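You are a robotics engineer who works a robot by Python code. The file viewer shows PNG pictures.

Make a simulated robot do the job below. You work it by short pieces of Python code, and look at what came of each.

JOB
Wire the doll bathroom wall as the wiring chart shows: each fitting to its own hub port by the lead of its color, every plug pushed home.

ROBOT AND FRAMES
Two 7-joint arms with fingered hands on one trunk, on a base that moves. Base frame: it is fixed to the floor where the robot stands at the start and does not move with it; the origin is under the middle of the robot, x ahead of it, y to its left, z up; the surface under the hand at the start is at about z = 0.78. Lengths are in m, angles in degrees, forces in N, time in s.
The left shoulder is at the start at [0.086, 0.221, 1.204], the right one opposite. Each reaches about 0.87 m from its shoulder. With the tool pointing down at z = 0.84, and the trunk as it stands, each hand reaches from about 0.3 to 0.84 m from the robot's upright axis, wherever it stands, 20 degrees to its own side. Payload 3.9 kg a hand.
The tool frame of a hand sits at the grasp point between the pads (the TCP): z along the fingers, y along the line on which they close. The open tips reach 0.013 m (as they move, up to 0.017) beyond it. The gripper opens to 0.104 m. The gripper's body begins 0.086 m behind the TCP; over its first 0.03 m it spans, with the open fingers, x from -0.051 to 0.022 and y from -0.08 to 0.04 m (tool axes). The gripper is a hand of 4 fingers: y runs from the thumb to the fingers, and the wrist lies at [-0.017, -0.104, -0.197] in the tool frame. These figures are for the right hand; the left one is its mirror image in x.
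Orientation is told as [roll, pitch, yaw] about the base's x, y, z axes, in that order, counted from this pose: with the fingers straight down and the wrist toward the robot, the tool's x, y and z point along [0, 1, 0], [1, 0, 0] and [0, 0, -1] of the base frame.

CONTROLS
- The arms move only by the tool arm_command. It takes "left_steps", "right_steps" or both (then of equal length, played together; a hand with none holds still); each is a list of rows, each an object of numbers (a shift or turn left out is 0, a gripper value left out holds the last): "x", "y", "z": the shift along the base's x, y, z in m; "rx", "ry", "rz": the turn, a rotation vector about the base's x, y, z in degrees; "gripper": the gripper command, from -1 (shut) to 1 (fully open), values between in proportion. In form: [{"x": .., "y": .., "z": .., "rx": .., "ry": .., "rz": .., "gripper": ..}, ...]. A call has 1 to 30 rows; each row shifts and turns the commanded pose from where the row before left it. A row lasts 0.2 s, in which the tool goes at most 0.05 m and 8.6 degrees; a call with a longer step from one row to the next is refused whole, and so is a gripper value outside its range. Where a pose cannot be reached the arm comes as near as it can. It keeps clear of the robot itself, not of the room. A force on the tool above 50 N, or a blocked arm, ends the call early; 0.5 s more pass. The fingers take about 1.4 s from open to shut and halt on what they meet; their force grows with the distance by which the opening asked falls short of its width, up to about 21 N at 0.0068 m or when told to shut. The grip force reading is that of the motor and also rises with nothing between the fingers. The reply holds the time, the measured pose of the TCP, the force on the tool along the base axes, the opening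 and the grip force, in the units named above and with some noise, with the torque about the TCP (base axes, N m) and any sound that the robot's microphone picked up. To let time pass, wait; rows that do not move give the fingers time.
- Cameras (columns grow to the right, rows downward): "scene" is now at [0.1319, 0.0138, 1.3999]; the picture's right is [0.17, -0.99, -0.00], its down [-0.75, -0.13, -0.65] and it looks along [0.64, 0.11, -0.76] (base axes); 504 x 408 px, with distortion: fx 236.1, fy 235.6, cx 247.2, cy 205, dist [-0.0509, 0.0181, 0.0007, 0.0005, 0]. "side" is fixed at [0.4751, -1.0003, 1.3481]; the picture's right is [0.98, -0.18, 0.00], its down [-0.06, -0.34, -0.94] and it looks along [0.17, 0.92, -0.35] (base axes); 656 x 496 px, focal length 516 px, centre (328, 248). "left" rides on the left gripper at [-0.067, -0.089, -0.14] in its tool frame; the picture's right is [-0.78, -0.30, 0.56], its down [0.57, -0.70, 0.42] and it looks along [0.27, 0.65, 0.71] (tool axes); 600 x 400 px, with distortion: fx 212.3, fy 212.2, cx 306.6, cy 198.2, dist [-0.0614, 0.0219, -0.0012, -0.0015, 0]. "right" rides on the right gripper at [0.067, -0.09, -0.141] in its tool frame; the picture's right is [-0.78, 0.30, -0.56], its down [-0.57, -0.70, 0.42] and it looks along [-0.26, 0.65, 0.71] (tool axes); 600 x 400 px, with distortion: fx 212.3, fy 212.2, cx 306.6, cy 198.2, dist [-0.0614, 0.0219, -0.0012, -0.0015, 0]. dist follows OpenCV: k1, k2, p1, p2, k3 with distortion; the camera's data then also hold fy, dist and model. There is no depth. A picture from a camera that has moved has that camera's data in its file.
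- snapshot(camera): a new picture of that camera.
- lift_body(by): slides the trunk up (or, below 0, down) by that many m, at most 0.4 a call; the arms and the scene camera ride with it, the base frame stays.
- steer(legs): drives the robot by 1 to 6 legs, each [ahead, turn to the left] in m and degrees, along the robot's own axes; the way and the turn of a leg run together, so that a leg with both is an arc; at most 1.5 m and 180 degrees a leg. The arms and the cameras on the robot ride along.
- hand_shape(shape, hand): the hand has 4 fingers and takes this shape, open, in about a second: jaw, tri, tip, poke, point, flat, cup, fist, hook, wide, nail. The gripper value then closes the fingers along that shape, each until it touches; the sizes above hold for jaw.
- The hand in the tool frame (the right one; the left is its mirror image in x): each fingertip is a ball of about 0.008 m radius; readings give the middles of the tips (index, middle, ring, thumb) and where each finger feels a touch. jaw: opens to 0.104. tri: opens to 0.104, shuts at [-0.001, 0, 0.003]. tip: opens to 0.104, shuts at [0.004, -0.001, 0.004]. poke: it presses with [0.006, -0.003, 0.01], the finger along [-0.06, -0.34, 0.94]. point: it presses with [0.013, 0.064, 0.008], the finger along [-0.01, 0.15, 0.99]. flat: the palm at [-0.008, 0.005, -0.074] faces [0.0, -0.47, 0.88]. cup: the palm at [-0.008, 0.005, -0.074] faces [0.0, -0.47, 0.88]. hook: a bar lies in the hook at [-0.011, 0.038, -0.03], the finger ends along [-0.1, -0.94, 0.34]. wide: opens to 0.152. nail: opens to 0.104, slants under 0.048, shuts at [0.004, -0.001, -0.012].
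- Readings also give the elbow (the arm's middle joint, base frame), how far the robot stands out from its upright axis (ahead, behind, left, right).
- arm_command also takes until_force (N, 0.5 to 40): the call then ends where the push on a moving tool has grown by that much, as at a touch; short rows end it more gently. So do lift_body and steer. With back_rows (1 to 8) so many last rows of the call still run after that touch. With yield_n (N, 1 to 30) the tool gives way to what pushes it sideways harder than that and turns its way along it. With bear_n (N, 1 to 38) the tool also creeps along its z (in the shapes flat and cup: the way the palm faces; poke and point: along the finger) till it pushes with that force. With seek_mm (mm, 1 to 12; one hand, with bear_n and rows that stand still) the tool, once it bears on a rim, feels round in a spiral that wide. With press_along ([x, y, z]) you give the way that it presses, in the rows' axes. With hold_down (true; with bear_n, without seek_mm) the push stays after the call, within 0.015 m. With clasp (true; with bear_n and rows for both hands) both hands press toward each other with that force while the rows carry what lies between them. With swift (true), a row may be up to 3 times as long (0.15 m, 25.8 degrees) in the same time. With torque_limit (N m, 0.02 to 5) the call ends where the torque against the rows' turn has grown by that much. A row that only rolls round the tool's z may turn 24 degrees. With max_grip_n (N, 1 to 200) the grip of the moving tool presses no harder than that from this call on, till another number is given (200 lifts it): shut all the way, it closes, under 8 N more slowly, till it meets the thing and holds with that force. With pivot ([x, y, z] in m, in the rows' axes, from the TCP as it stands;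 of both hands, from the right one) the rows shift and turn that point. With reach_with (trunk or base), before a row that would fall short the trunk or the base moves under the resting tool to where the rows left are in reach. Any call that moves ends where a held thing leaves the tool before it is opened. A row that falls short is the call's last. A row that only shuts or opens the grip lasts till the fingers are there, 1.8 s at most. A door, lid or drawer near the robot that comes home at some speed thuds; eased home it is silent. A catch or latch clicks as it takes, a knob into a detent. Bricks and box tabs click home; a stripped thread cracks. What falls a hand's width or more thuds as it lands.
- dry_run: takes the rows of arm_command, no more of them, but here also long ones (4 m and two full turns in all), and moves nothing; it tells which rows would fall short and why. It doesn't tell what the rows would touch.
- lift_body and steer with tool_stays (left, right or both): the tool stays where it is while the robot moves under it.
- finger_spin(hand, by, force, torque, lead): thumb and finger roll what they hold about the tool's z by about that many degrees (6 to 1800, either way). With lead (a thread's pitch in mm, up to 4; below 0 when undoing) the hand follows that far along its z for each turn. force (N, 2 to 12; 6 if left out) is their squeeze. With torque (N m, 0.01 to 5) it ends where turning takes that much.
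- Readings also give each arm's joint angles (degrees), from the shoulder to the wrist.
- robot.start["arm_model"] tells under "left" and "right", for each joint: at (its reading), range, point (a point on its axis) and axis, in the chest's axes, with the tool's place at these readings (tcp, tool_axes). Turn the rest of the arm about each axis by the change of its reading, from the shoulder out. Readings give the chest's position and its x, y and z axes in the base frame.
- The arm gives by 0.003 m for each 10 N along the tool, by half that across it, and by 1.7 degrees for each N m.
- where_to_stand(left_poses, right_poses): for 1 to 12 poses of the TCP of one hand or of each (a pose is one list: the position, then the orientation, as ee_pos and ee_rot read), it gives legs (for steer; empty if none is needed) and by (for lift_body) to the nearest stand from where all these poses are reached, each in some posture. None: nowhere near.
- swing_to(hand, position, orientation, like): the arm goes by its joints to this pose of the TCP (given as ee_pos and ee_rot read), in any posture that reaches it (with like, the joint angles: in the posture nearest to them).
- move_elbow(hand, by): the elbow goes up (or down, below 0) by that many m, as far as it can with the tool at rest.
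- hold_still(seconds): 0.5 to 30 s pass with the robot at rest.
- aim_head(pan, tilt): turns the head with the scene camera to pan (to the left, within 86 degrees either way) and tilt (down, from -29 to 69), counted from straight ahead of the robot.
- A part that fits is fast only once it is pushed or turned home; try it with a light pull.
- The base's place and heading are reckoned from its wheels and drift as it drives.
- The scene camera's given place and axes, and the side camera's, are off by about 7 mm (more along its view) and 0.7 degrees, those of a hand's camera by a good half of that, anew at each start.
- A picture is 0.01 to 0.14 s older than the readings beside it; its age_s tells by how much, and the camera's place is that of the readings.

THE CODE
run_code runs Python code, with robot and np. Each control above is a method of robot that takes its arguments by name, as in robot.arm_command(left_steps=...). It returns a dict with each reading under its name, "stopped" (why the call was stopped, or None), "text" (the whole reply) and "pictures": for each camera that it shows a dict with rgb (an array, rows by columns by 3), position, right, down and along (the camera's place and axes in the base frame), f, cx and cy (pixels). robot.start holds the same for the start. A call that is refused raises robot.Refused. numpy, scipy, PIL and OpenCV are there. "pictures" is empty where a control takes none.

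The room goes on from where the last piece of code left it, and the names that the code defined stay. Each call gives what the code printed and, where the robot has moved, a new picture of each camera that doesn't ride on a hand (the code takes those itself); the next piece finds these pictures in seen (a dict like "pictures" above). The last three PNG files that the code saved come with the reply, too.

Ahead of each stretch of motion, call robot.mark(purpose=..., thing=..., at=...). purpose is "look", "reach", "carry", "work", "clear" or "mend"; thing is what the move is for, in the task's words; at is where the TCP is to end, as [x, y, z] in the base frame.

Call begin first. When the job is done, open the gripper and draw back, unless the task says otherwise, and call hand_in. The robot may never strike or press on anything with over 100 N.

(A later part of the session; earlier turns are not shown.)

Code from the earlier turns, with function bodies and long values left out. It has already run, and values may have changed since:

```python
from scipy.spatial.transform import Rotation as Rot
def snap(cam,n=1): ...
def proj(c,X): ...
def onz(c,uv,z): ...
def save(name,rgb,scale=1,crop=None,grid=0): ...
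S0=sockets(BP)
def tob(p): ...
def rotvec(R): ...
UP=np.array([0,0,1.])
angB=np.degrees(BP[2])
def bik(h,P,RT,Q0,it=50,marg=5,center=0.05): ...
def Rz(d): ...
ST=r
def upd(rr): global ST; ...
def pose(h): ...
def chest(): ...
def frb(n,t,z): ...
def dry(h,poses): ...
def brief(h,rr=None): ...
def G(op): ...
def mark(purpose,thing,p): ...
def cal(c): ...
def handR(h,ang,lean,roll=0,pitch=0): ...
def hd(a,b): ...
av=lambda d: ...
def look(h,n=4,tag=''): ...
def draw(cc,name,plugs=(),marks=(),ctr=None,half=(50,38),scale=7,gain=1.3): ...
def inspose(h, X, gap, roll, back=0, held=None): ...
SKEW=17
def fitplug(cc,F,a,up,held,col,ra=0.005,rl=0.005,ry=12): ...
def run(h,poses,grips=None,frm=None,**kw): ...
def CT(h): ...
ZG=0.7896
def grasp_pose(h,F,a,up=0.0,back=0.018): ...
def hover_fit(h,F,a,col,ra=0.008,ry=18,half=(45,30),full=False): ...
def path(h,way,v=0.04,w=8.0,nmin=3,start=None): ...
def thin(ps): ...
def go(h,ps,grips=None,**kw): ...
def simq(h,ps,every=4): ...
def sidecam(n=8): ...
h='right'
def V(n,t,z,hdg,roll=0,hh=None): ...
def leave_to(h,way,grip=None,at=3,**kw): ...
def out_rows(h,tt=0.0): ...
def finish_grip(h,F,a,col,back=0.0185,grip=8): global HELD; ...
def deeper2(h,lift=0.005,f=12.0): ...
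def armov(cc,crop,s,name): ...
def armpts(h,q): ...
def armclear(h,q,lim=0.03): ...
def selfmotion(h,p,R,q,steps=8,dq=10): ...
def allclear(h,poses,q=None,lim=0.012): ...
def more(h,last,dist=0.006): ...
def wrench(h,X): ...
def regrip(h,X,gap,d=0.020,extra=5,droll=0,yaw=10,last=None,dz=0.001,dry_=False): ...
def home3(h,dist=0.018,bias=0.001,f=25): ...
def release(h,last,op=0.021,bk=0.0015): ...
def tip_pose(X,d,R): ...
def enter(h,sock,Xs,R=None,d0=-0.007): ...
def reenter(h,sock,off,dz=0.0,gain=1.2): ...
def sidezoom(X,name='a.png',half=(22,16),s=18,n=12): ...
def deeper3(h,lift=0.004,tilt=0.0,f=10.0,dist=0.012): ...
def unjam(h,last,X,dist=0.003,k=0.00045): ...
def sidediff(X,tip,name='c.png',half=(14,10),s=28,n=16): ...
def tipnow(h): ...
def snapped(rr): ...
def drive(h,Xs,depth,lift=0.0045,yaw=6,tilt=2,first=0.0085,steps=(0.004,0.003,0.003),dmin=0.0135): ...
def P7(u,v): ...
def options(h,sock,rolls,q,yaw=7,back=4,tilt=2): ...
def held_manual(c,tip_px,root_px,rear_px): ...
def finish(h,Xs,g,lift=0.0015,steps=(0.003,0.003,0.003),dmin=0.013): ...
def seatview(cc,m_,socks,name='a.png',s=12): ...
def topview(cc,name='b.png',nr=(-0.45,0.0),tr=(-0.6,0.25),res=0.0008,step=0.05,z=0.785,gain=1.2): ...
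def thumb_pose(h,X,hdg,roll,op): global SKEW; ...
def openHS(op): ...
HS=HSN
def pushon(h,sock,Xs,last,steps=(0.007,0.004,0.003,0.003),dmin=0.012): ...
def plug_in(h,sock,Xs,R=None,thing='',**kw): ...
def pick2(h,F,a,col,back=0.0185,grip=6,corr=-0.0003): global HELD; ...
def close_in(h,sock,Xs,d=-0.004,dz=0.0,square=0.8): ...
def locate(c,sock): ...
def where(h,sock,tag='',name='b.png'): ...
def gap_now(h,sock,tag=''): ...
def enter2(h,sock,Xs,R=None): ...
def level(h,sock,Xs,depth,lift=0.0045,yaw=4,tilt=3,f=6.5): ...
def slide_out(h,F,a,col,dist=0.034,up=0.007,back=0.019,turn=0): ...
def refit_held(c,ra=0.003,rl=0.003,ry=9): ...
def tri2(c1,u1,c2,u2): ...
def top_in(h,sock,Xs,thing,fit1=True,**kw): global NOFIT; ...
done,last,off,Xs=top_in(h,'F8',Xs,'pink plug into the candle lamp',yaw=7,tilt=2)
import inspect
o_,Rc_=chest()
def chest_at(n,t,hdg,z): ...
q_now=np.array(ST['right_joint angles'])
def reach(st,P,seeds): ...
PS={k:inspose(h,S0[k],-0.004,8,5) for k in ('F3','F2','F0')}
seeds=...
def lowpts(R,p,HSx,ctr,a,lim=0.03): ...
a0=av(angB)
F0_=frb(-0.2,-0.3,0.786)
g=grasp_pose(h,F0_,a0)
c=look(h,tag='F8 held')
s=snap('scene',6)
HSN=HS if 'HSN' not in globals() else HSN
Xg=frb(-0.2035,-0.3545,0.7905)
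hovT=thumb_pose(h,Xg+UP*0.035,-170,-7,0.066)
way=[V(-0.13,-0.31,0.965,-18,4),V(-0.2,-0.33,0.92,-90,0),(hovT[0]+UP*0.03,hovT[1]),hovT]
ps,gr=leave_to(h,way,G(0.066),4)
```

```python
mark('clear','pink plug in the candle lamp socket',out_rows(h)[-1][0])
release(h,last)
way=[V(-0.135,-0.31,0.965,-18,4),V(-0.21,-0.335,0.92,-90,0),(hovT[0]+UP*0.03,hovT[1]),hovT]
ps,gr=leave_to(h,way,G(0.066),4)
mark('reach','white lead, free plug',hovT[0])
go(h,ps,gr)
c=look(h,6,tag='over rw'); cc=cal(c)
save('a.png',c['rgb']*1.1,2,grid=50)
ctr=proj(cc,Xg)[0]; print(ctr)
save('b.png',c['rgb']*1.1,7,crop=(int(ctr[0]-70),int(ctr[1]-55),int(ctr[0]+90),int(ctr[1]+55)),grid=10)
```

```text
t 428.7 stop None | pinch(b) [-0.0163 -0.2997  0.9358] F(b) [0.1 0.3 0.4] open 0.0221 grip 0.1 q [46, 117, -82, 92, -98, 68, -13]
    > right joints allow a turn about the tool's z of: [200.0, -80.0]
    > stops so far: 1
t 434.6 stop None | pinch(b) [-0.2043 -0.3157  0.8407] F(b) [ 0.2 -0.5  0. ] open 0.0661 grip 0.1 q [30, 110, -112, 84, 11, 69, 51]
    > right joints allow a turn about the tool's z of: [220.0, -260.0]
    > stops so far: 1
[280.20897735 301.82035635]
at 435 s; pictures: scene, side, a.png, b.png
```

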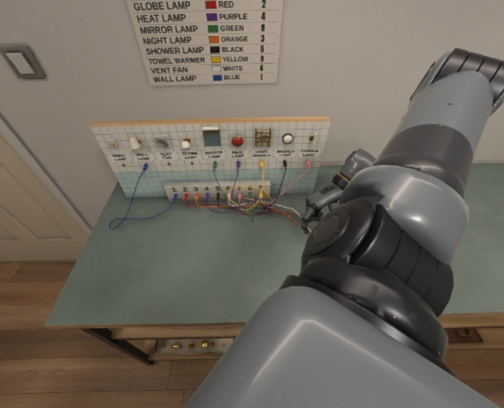

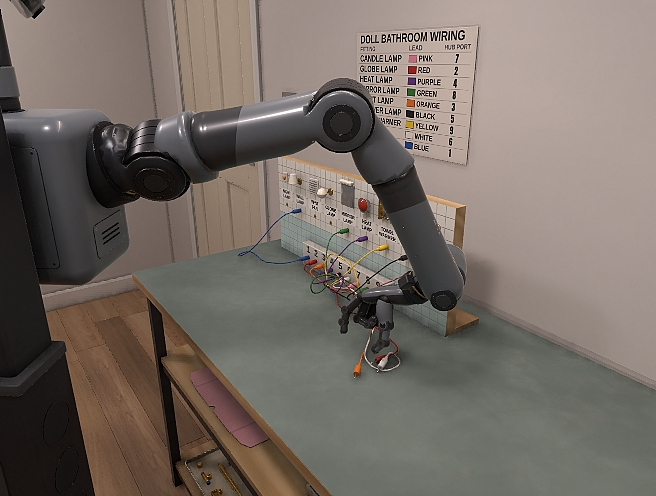

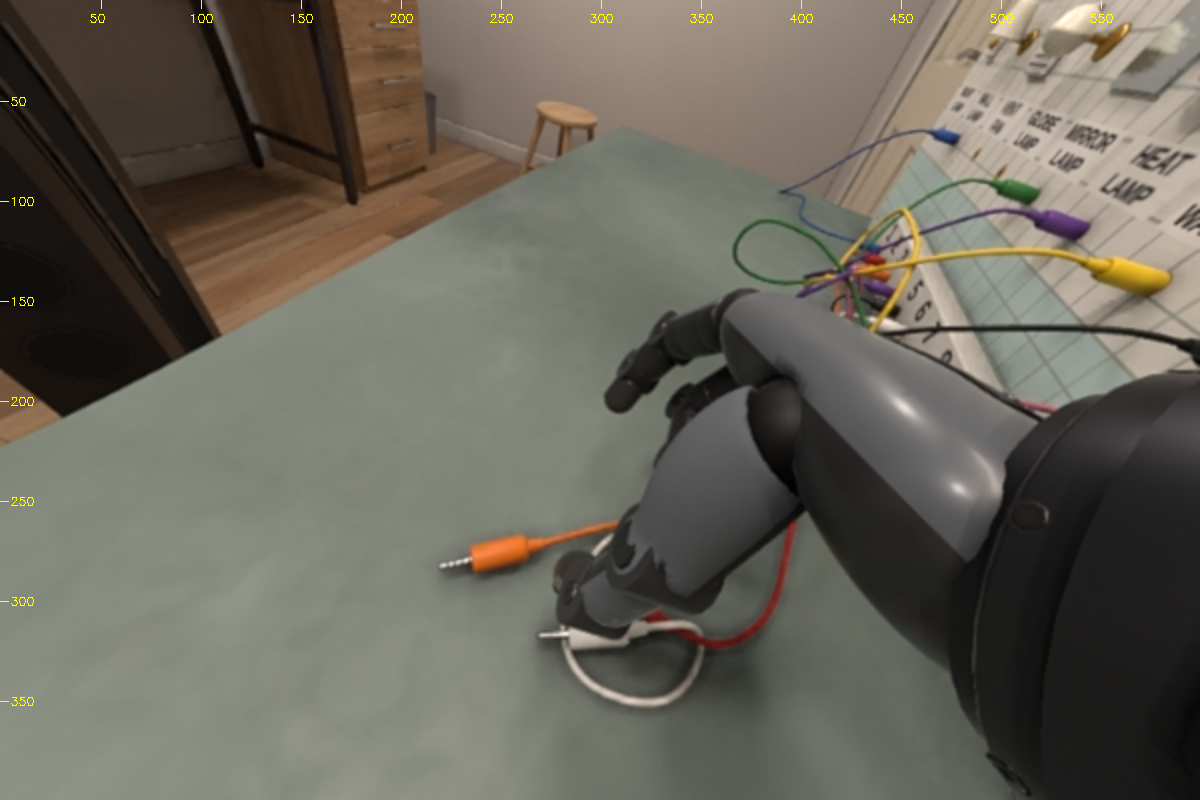

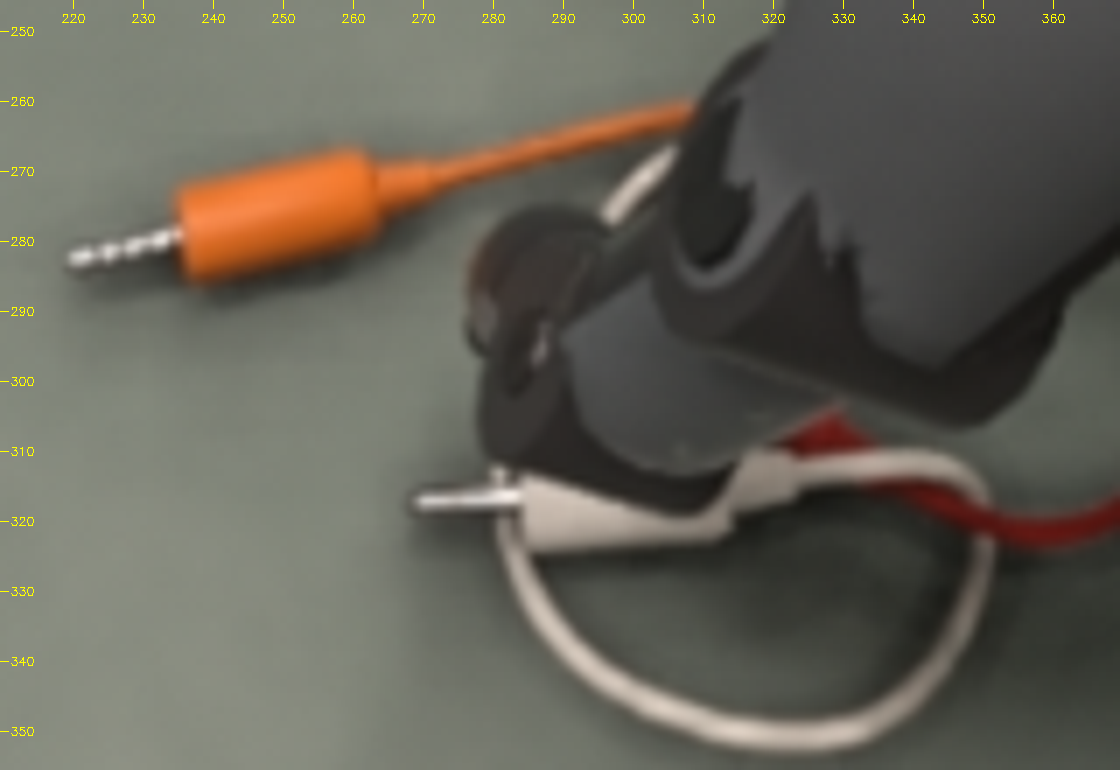

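```python
s2=sidecam(); save('a.png',s2['rgb']*1.3,14,crop=(345,335,410,385),grid=5)
for nm,uv in dict(wt=(269,317),wf=(284.5,318),wr=(313,315.5),ot=(219.5,282.5),of=(236,279),orr=(262.5,273.5),hook=(350,320)).items():
    print(nm,tob(onz(cc,uv,0.786)).round(4), 'side px',proj(s2,onz(cc,uv,0.786))[0].round(1))
print([tob(np.array(x)).round(4) for x in ST['right_fingertips']])
```

```text
wt [-0.2067 -0.3674  0.786 ] side px [377.3 369.2]
wf [-0.195 -0.363  0.786] side px [380.4 366.2]
wr [-0.1738 -0.3516  0.786 ] side px [384.8 360. ]
ot [-0.257  -0.3607  0.786 ] side px [354.5 376.5]
of [-0.2466 -0.3521  0.786 ] side px [356.  372.5]
orr [-0.2286 -0.3376  0.786 ] side px [358.6 365.9]
hook [-0.1423 -0.342   0.786 ] side px [393.4 352.9]
[array([-7.638e-01,  1.352e-01, -5.000e-04]), array([-0.8017,  0.1043, -0.0462]), array([-0.8199,  0.1088, -0.055 ]), array([-0.8066,  0.0642, -0.0011])]
at 435 s; pictures: a.png
```

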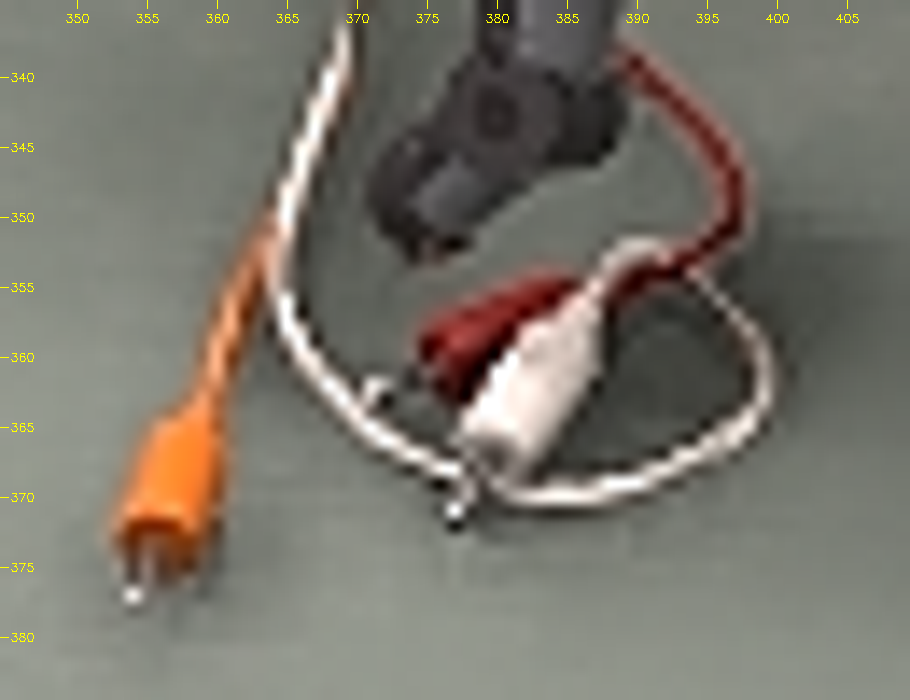

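```python
Cc=np.array([-0.160,-0.343])
def arcp(r,ang,z=0.7912): return thumb_pose(h,frb(Cc[0]+r*np.cos(np.radians(ang)),Cc[1]+r*np.sin(np.radians(ang)),z),-170,-7,0.066)
ps=[arcp(0.0435,196,0.812),arcp(0.0435,196,0.798),arcp(0.0435,196)]+[arcp(r,a_) for r,a_ in ((0.039,184),(0.036,168),(0.034,152),(0.032,136),(0.031,122))]
gr=[None]*len(ps)
Fw,aw=frb(-0.1955,-0.3625,0.786),av(-155.5+angB)
e=arcp(0.033,130,0.806); ps.append(e); gr.append(None)
hov=grasp_pose(h,Fw,aw,0.022); w=rotvec(hov[1]@e[1].T)
for s,sr in ((0.25,0.25),(0.6,0.55),(0.88,0.85),(1,1)): ps.append((e[0]+(hov[0]-e[0])*s+UP*0.004*np.sin(np.pi*s),Rot.from_rotvec(w*sr).as_matrix()@e[1])); gr.append(G(0.021))
print(allclear(h,ps[-3:]))
mark('work','red plug lying against the white one',ps[7][0])
go(h,ps,gr)
c,F_,a_=hover_fit(h,Fw,aw,'w',full=True,half=(70,50))
```

```text
{}
t 437.7 stop None | pinch(b) [-0.1792 -0.3571  0.8131] F(b) [ 0.9  0.3 -0.1] open 0.0245 grip 4.2 q [28, 106, -111, 76, 3, 66, 53]
    > right joints allow a turn about the tool's z of: [220.0, -260.0]
    > stops so far: 1
plug fit 0.08 [  0.3  -7.3 -16.4] face(b) [-0.1988 -0.356   0.786 ] heading(b) -171.9
at 438 s; pictures: scene, side, b.png, a.png
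```

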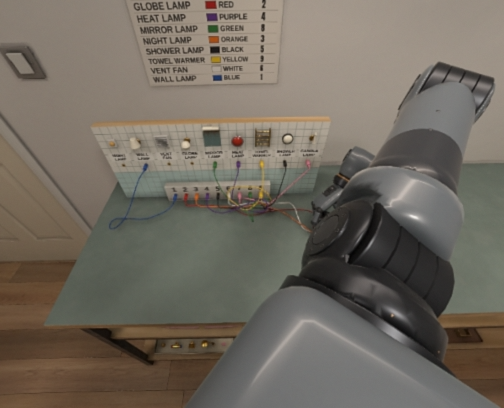

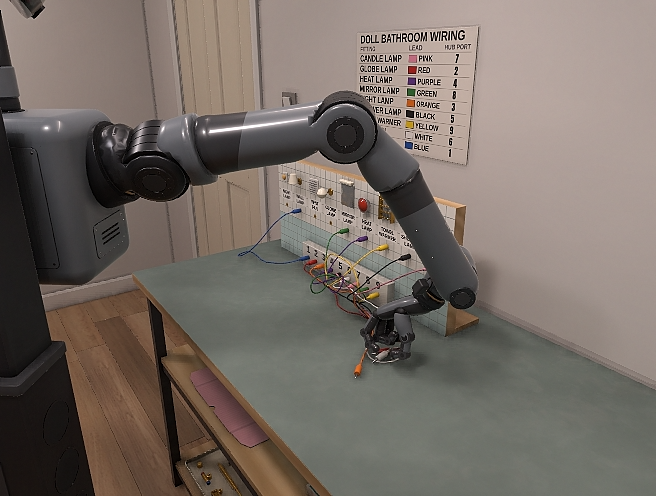

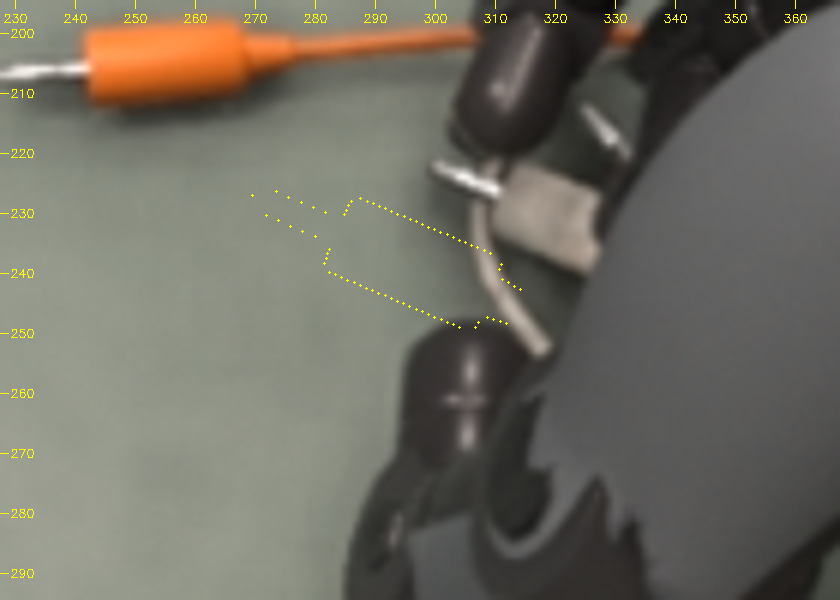

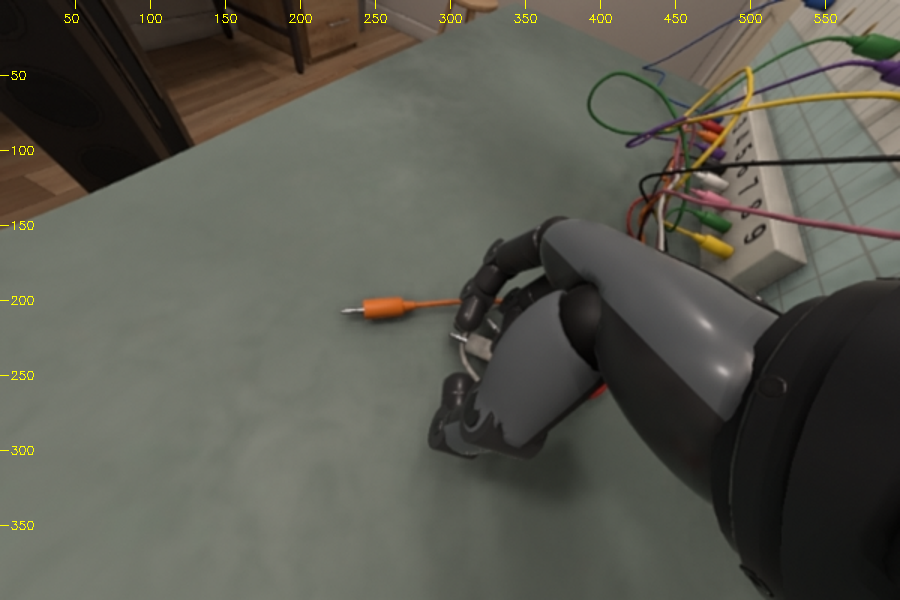

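```python
s2=sidecam(); save('a.png',s2['rgb']*1.4,12,crop=(345,315,425,385),grid=5)
c=look(h,6,tag='over w'); cc=cal(c); save('b.png',c['rgb']*1.3,7,crop=(270,180,420,290),grid=10)
for nm,uv in dict(wt=(299.5,221.8),wf=(311,226.5),rt=(324.5,212),rf=(333,221)).items():
    print(nm,tob(onz(cc,uv,0.786)).round(4), 'side px',proj(s2,onz(cc,uv,0.786))[0].round(1))
```

```text
wt [-0.1924 -0.3383  0.786 ] side px [373.2 360. ]
wf [-0.181  -0.3366  0.786 ] side px [377.1 357.8]
rt [-0.1766 -0.3151  0.786 ] side px [371.8 352.4]
rf [-0.1652 -0.3193  0.786 ] side px [377.5 351.5]
at 438 s; pictures: a.png, b.png
```

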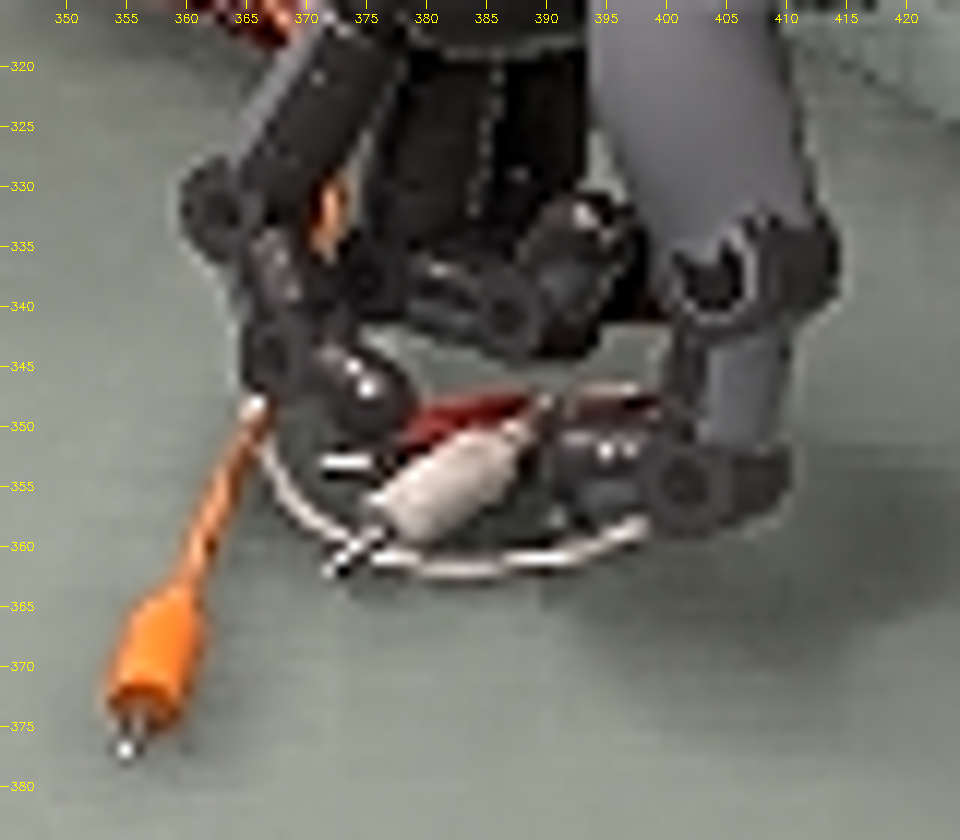

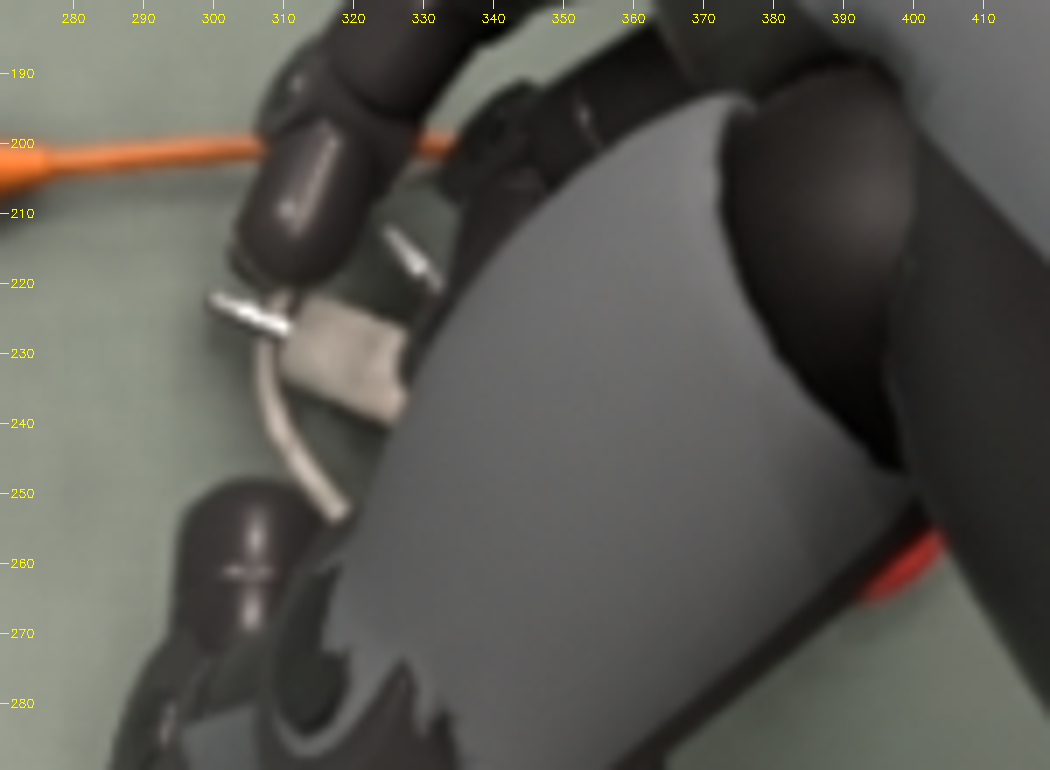

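```python
for nm,u1,u2 in (('wt',(299.5,221.5),(372.3,362)),('wf',(310.5,226.5),(376.5,358.5)),('rt',(324.5,212),(371.3,353))):
    X,e=tri2(cc,u1,s2,u2); print(nm,tob(X).round(4),e, tob(onz(cc,u1,0.7845)).round(4))
Fw=onz(cc,(310.5,226.5),0.786); Tw=onz(cc,(299.5,221.5),0.7845); aw=av(hd(Fw,Tw)); print(tob(Fw),hd(Fw,Tw)-angB)
Fw,aw,s_,x_=fitplug(cc,Fw,aw,UP,False,'w',0.002,0.002,8); print(tob(Fw),hd(0*aw,aw)-angB,s_,x_)
lw=np.cross(UP,aw)
for nm,uv,z in (('strand',(309,221),0.782),('strand',(307,231),0.782),('strand',(309.5,242),0.782),('strand',(317,253),0.782),('rt',(324.5,212),0.786),('rf',(333,221),0.786),('or',(275,202),0.785),('or',(305,200.5),0.783),('or',(333,200),0.783)):
    X=onz(cc,uv,z); print(nm,round((X-Fw)@aw*1e3,1),round((X-Fw)@lw*1e3,1))
draw(cc,'b.png',[(Fw,aw,False)],ctr=(315,230),half=(45,30),scale=8)
def pinpose(F,a,up,ahead=0.007,lean=3,sk=10):
    global SKEW
    SKEW=sk; R=handR(h,hd(0*a,a),lean,0); SKEW=17
    c_=F+a*ahead; c_=np.array([c_[0],c_[1],ZG+up]); return (c_-R@CT(h),R)
g=pinpose(Fw,aw,0); lowpts(g[1],g[0],HS,Fw,aw); print(allclear(h,[pinpose(Fw,aw,0.01)]),dry(h,[g])[:200])
```

```text
wt [-0.1928 -0.3357  0.7805] 0.9 [-0.1927 -0.3373  0.7845]
wf [-0.1815 -0.3357  0.784 ] 0.2 [-0.1814 -0.336   0.7845]
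rt [-0.1766 -0.3136  0.7838] 0.1 [-0.1766 -0.3141  0.7845]
[-0.18135791 -0.33681951  0.786     ] -177.66079445522993
[-0.18061888 -0.33610502  0.786     ] -176.04954355116075 0.27633642249329143 [-0.76758189 -0.68372724  1.6112509 ]
strand 4.4 -6.1
strand 1.8 4.5
strand -4.6 13.3
strand -14.9 19.6
rt -5.4 -20.7
rf -16.6 -15.7
or 42.0 -6.4
or 17.3 -24.7
or -8.4 -40.9
   idx along 7 left -19 bottom 1 r 8
   thb along 6 left 16 bottom 2 r 8
   iDIP along 5 left -36 bottom 4 r 8
   tIP along 9 left 38 bottom 6 r 9
   iPIP along 4 left -50 bottom 23 r 10
   rPIP along -40 left -28 bottom 19 r 9
   rDIP along -32 left -1 bottom 20 r 9
   mDIP along -11 left -8 bottom 15 r 9
   mPIP along -15 left -34 bottom 20 r 9
{'table': (11, 'idx')} every row is in reach
right fingertips at the last pose, as now bent (base frame): [[0.717, -0.141, 0.788], [0.744, -0.154, 0.821], [0.764, -0.151, 0.829], [0.737, -0.176, 0.789]]
at 438 s; pictures: scene, side, b.png
```

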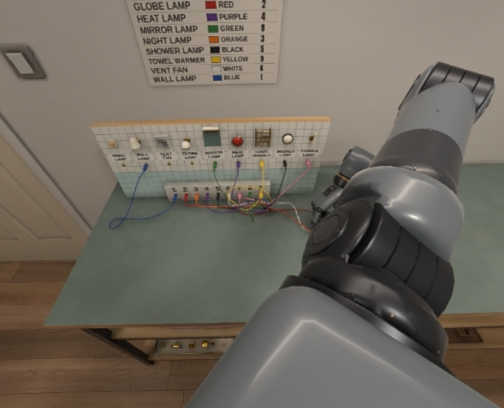

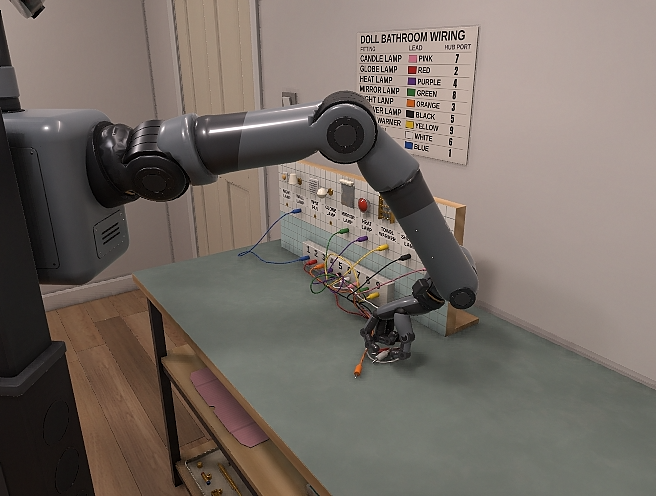

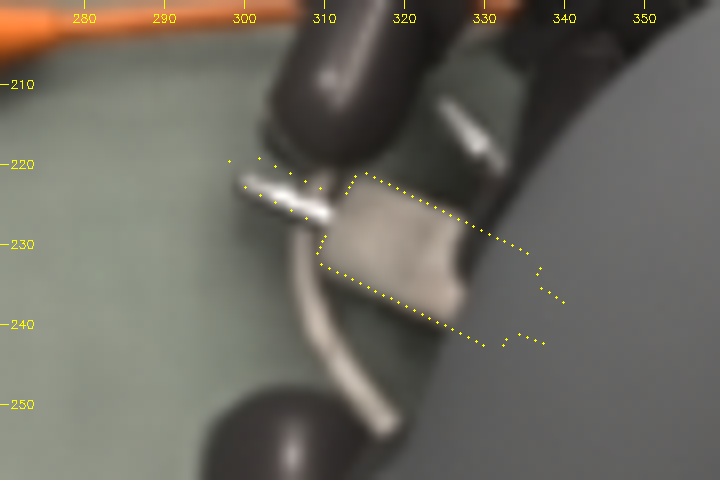

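```python
Fw=frb(-0.1812,-0.3362,0.786); aw=av(-176+angB)
hv=pinpose(Fw,aw,0.014,ahead=-0.001,lean=0,sk=10)
ps=path(h,[hv],v=0.02,w=7.5)
ps=[(p_+UP*0.003*np.sin(np.pi*(i+1)/len(ps)),R_) for i,(p_,R_) in enumerate(ps)]
print(len(ps),allclear(h,ps,lim=0.02))
mark('reach','white lead, free plug',pinpose(Fw,aw,0.0,ahead=-0.003,lean=0)[0])
go(h,ps,[G(0.018)]+[None]*(len(ps)-1))
c=look(h,6,tag='over w'); cc=cal(c)
draw(cc,'b.png',[(Fw,aw,False)],ctr=(305,245),half=(45,35),scale=10,gain=1.4)
s2=sidecam(); save('a.png',s2['rgb']*1.4,12,crop=(345,315,425,385),grid=5)
```

```text
5 {'table': (15, 'idx')}
t 439.2 stop None | pinch(b) [-0.1794 -0.3346  0.8025] F(b) [ 0.3 -0.   0.5] open 0.0178 grip 0.1 q [28, 116, -115, 102, 38, 43, 21]
    > right joints allow a turn about the tool's z of: [40.0, -260.0]
    > stops so far: 1
at 439 s; pictures: scene, side, b.png, a.png
```

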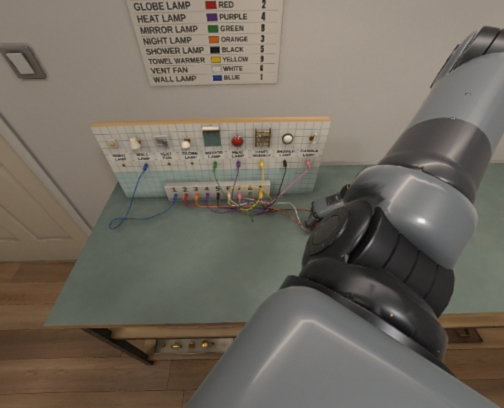

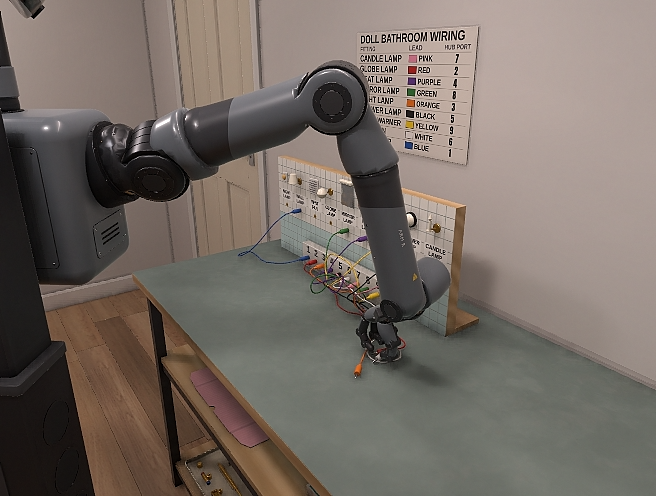

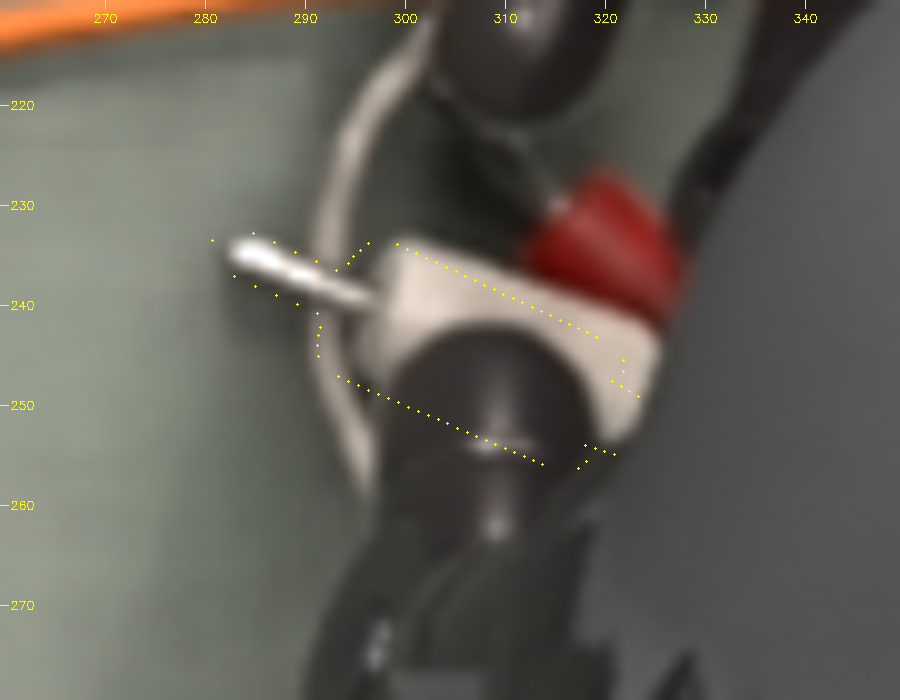

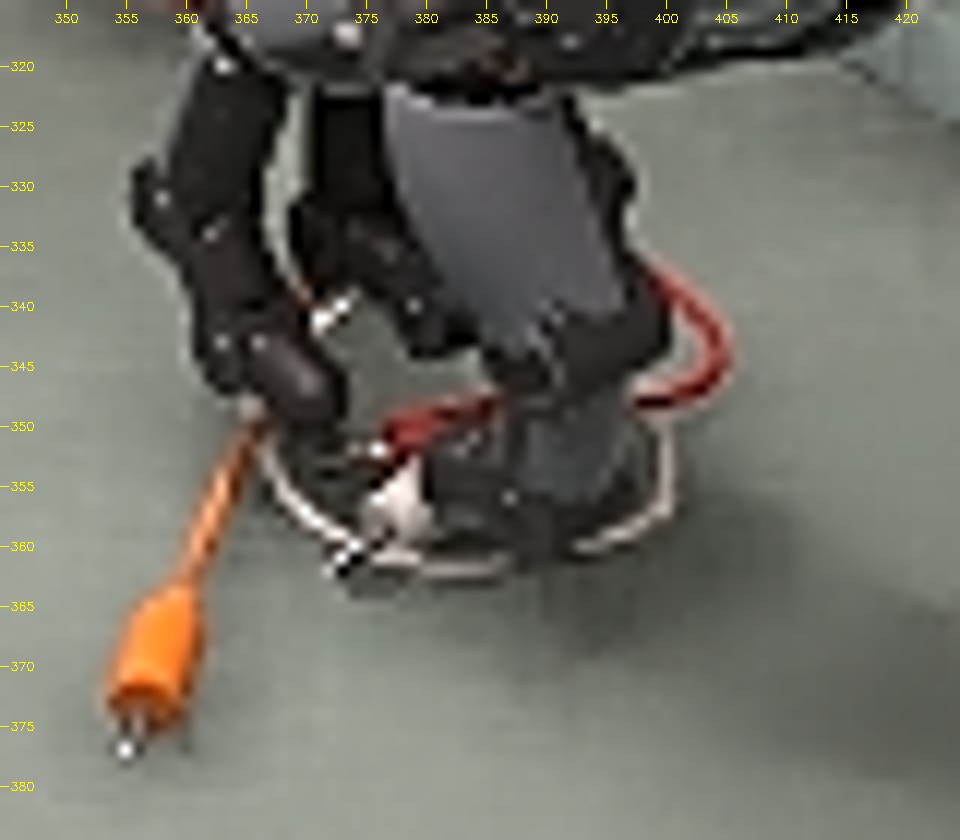

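```python
for nm,uv,z in (('wt',(282.5,234.3),0.784),('wf',(297,239.3),0.786),('wr',(323.5,248.5),0.789),('strand',(301,214),0.782),('strand',(295,222),0.782),('strand',(292,232),0.782),('strand',(292.5,248),0.782),('strand',(296,257),0.782),('rt',(304,218.5),0.786),('rf',(315.5,230.5),0.786)):
    X=onz(cc,uv,z); print(nm,round((X-Fw)@aw*1e3,1),round((X-Fw)@lw*1e3,1))
p,R=pose(h)
for x in ST['right_fingertips']:
    X=p+R@np.array(x); print(round((X-Fw)@aw*1e3,1),round((X-Fw)@lw*1e3,1),round(X[2],4),proj(cc,X)[0].round(1))
```

```text
wt 11.4 -1.0
wf -1.5 -1.3
wr -27.1 -2.1
strand -2.1 -28.7
strand 2.0 -18.1
strand 2.7 -7.8
strand -1.1 5.6
strand -6.0 11.7
rt -4.0 -23.0
rf -17.9 -17.0
-0.7 -21.2 0.8016 [310.7 212.1]
-17.5 2.4 0.8344 [352.3 233. ]
-34.8 7.7 0.845 [381.9 245.1]
-3.1 14.1 0.8032 [307.2 252.4]
at 439 s; pictures: none, as the robot has not moved
```

```python
def pinpose(F,a,up,ahead=0.007,lean=3,sk=10,roll=0):
    global SKEW
    SKEW=sk; R=handR(h,hd(0*a,a),lean,roll); SKEW=17
    c_=F+a*ahead; c_=np.array([c_[0],c_[1],ZG+up]); return (c_-R@CT(h),R)
Fq=Fw+lw*0.0003
ps=[pinpose(Fq,aw,u,ahead=d,lean=0,sk=9,roll=-4) for u,d in ((0.011,0.002),(0.006,0.003),(0.004,0.002),(0.0035,-0.002),(0.003,-0.0055),(0.002,-0.006))]
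run(h,ps,until_force=4)
c=look(h,6,tag='down w'); cc=cal(c)
draw(cc,'b.png',[(Fw,aw,False)],ctr=(305,238),half=(45,35),scale=10,gain=1.6)
s2=sidecam(); save('a.png',s2['rgb']*1.5,12,crop=(345,315,425,385),grid=5); print(ST['right_touch'] if 'right_touch' in ST else '')
```

```text
t 440.6 stop None | pinch(b) [-0.1763 -0.3364  0.7911] F(b) [-0.2  0.4  0.2] open 0.0178 grip 0.1 q [27, 112, -116, 97, 42, 50, 17]
    > right joints allow a turn about the tool's z of: [80.0, -250.0]
    > stops so far: 1
at 441 s; pictures: scene, side, b.png, a.png
```

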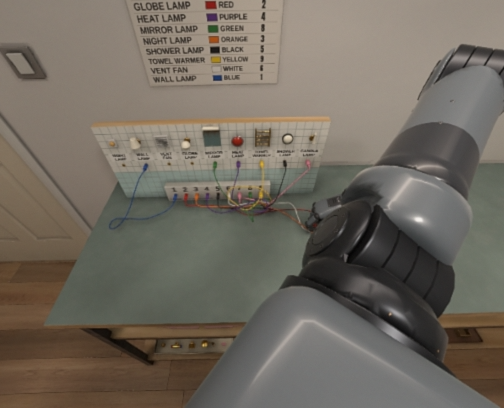

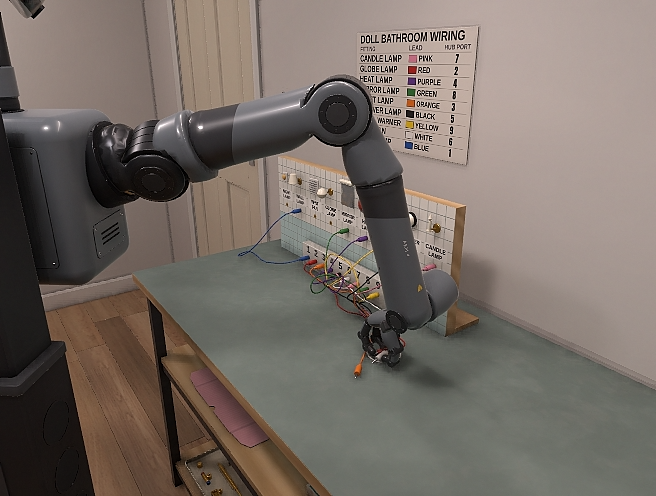

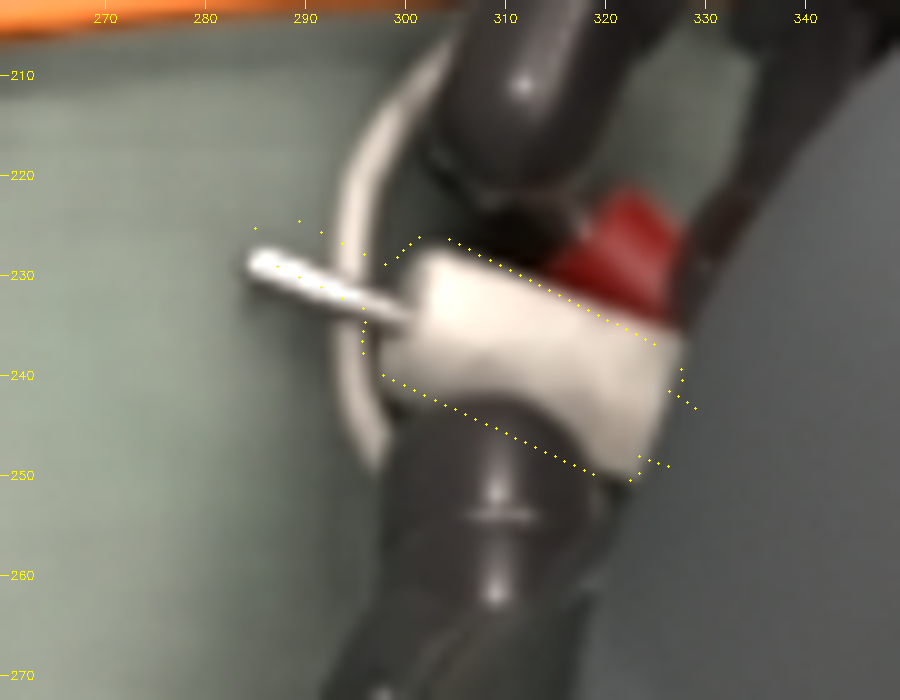

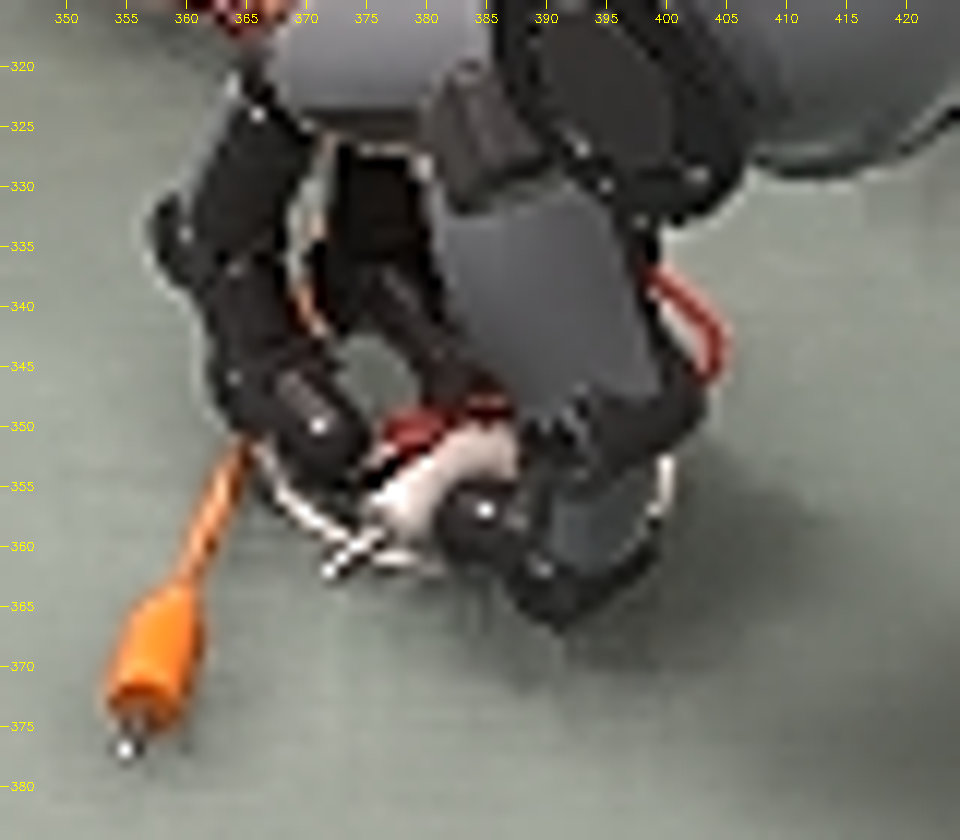

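```python
upd(robot.arm_command(right_steps=[{},{},{}],bear_n=3,press_along=[0,0,-1])); print('down z',round((pose(h)[0]+pose(h)[1]@CT(h))[2],4),ST.get(h+'_touch'))
upd(robot.arm_command(right_steps=[dict(gripper=-1)],bear_n=3,press_along=[0,0,-1],max_grip_n=6))
brief(h)
c=look(h,6,tag='shut w'); cc=cal(c)
draw(cc,'b.png',[(Fw,aw,False)],ctr=(305,238),half=(45,35),scale=10,gain=1.6)
s2=sidecam(); save('a.png',s2['rgb']*1.5,12,crop=(345,315,425,385),grid=5)
```

```text
down z 0.7902 [[0.0042, 0.0174, -0.0051], None, None, None]
t 443.3 stop None | pinch(b) [-0.1749 -0.3366  0.7897] F(b) [-0.7 -0.   1.5] open 0.0076 grip 4.7 q [27, 112, -116, 97, 42, 50, 17]
    > right_touch: [[0.0052, 0.0034, -0.0096], -, -, [0.0009, -0.008, -0.0109]]
    > right joints allow a turn about the tool's z of: [80.0, -250.0]
    > stops so far: 1
at 444 s; pictures: scene, side, b.png, a.png
```

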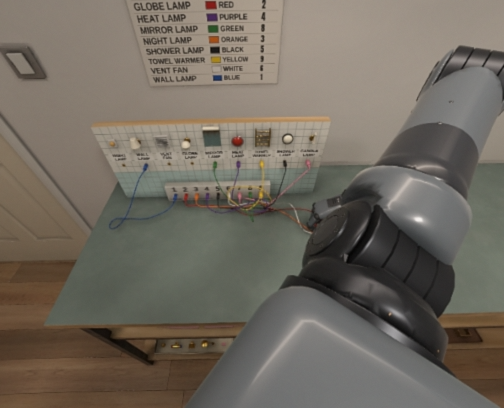

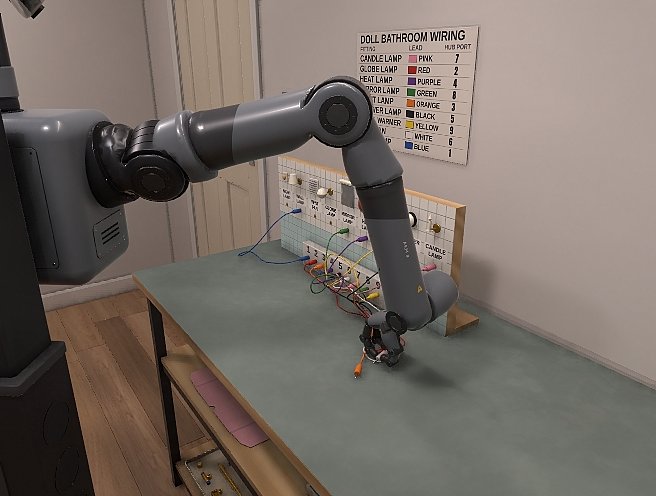

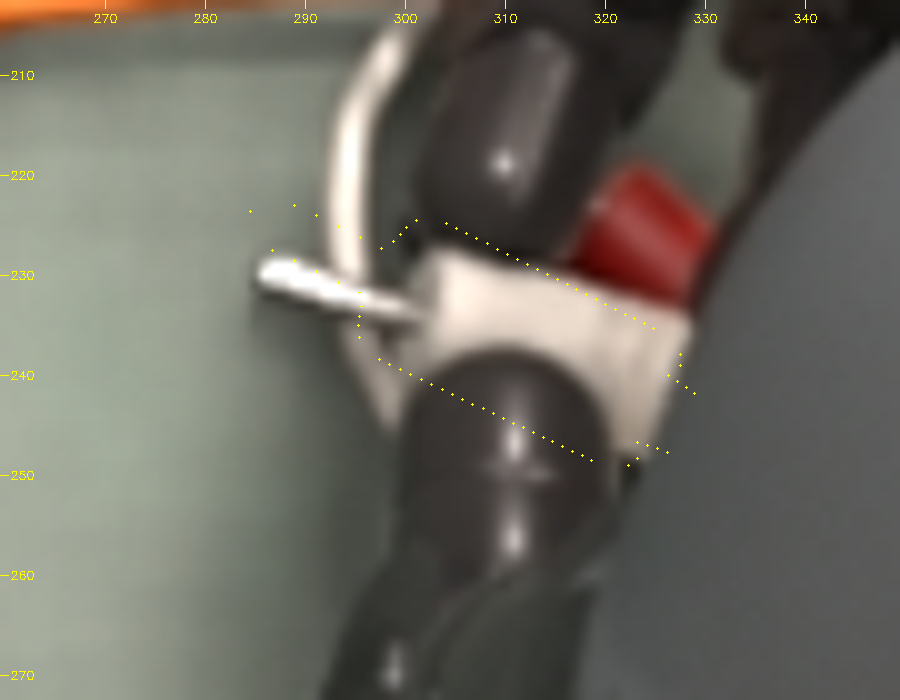

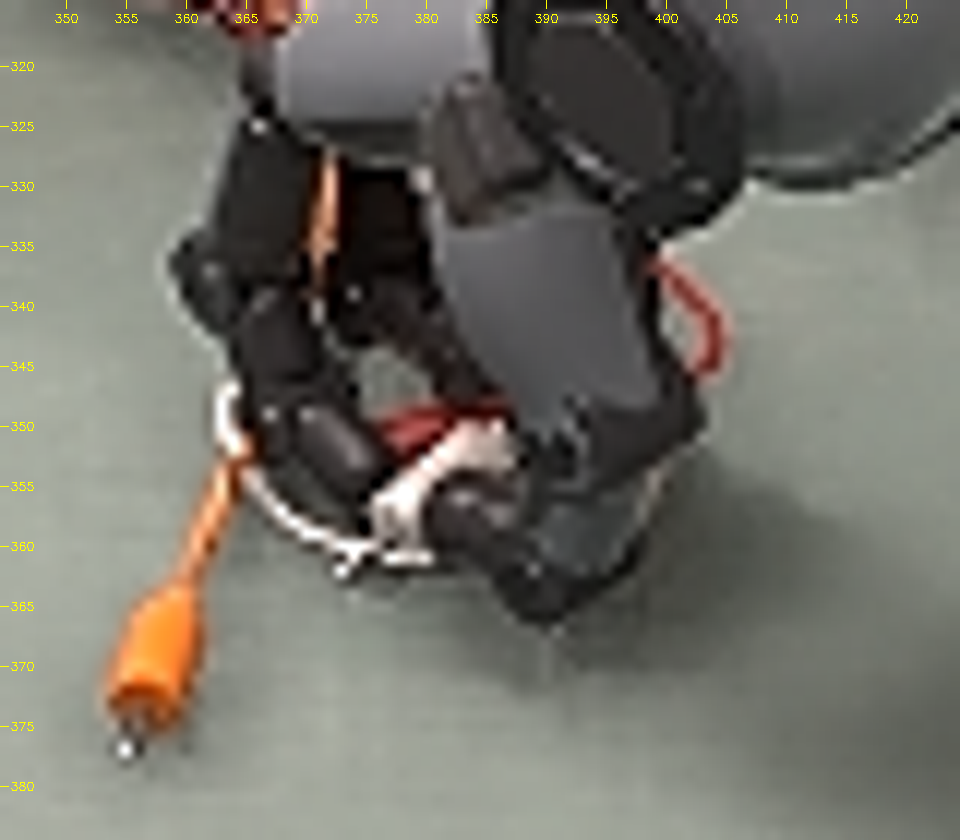

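```python
p,R=pose(h); Rw=R
HELD=dict(F=R.T@(p+R@CT(h)+aw*0.004-UP*0.004-p),a=R.T@aw,u=R.T@UP,col='w')
mark('carry','white lead, free plug',frb(-0.33,-0.19,0.79)-R@CT(h))
ps=[(p+UP*u+aw*f_,R) for u,f_ in ((0.007,0),(0.015,0.001),(0.028,0.003),(0.045,0.008),(0.056,0.012))]
run(h,ps,max_grip_n=8)
c=look(h,6,tag='lift w'); cc=cal(c)
save('b.png',c['rgb']*1.3,4,crop=(190,120,450,360),grid=20)
s2=sidecam(); save('a.png',s2['rgb']*1.5,9,crop=(330,290,430,390),grid=5)
```

```text
t 445.0 stop None | pinch(b) [-0.1879 -0.3369  0.8447] F(b) [-0.   0.2 -0.2] open 0.0051 grip 3.9 q [26, 123, -114, 104, 35, 50, 22]
    > right_touch: [[0.0035, 0.0023, -0.0072], -, -, [0.0017, -0.0079, -0.0091]]
    > right joints allow a turn about the tool's z of: [50.0, -260.0]
    > stops so far: 1
at 445 s; pictures: scene, side, b.png, a.png
```

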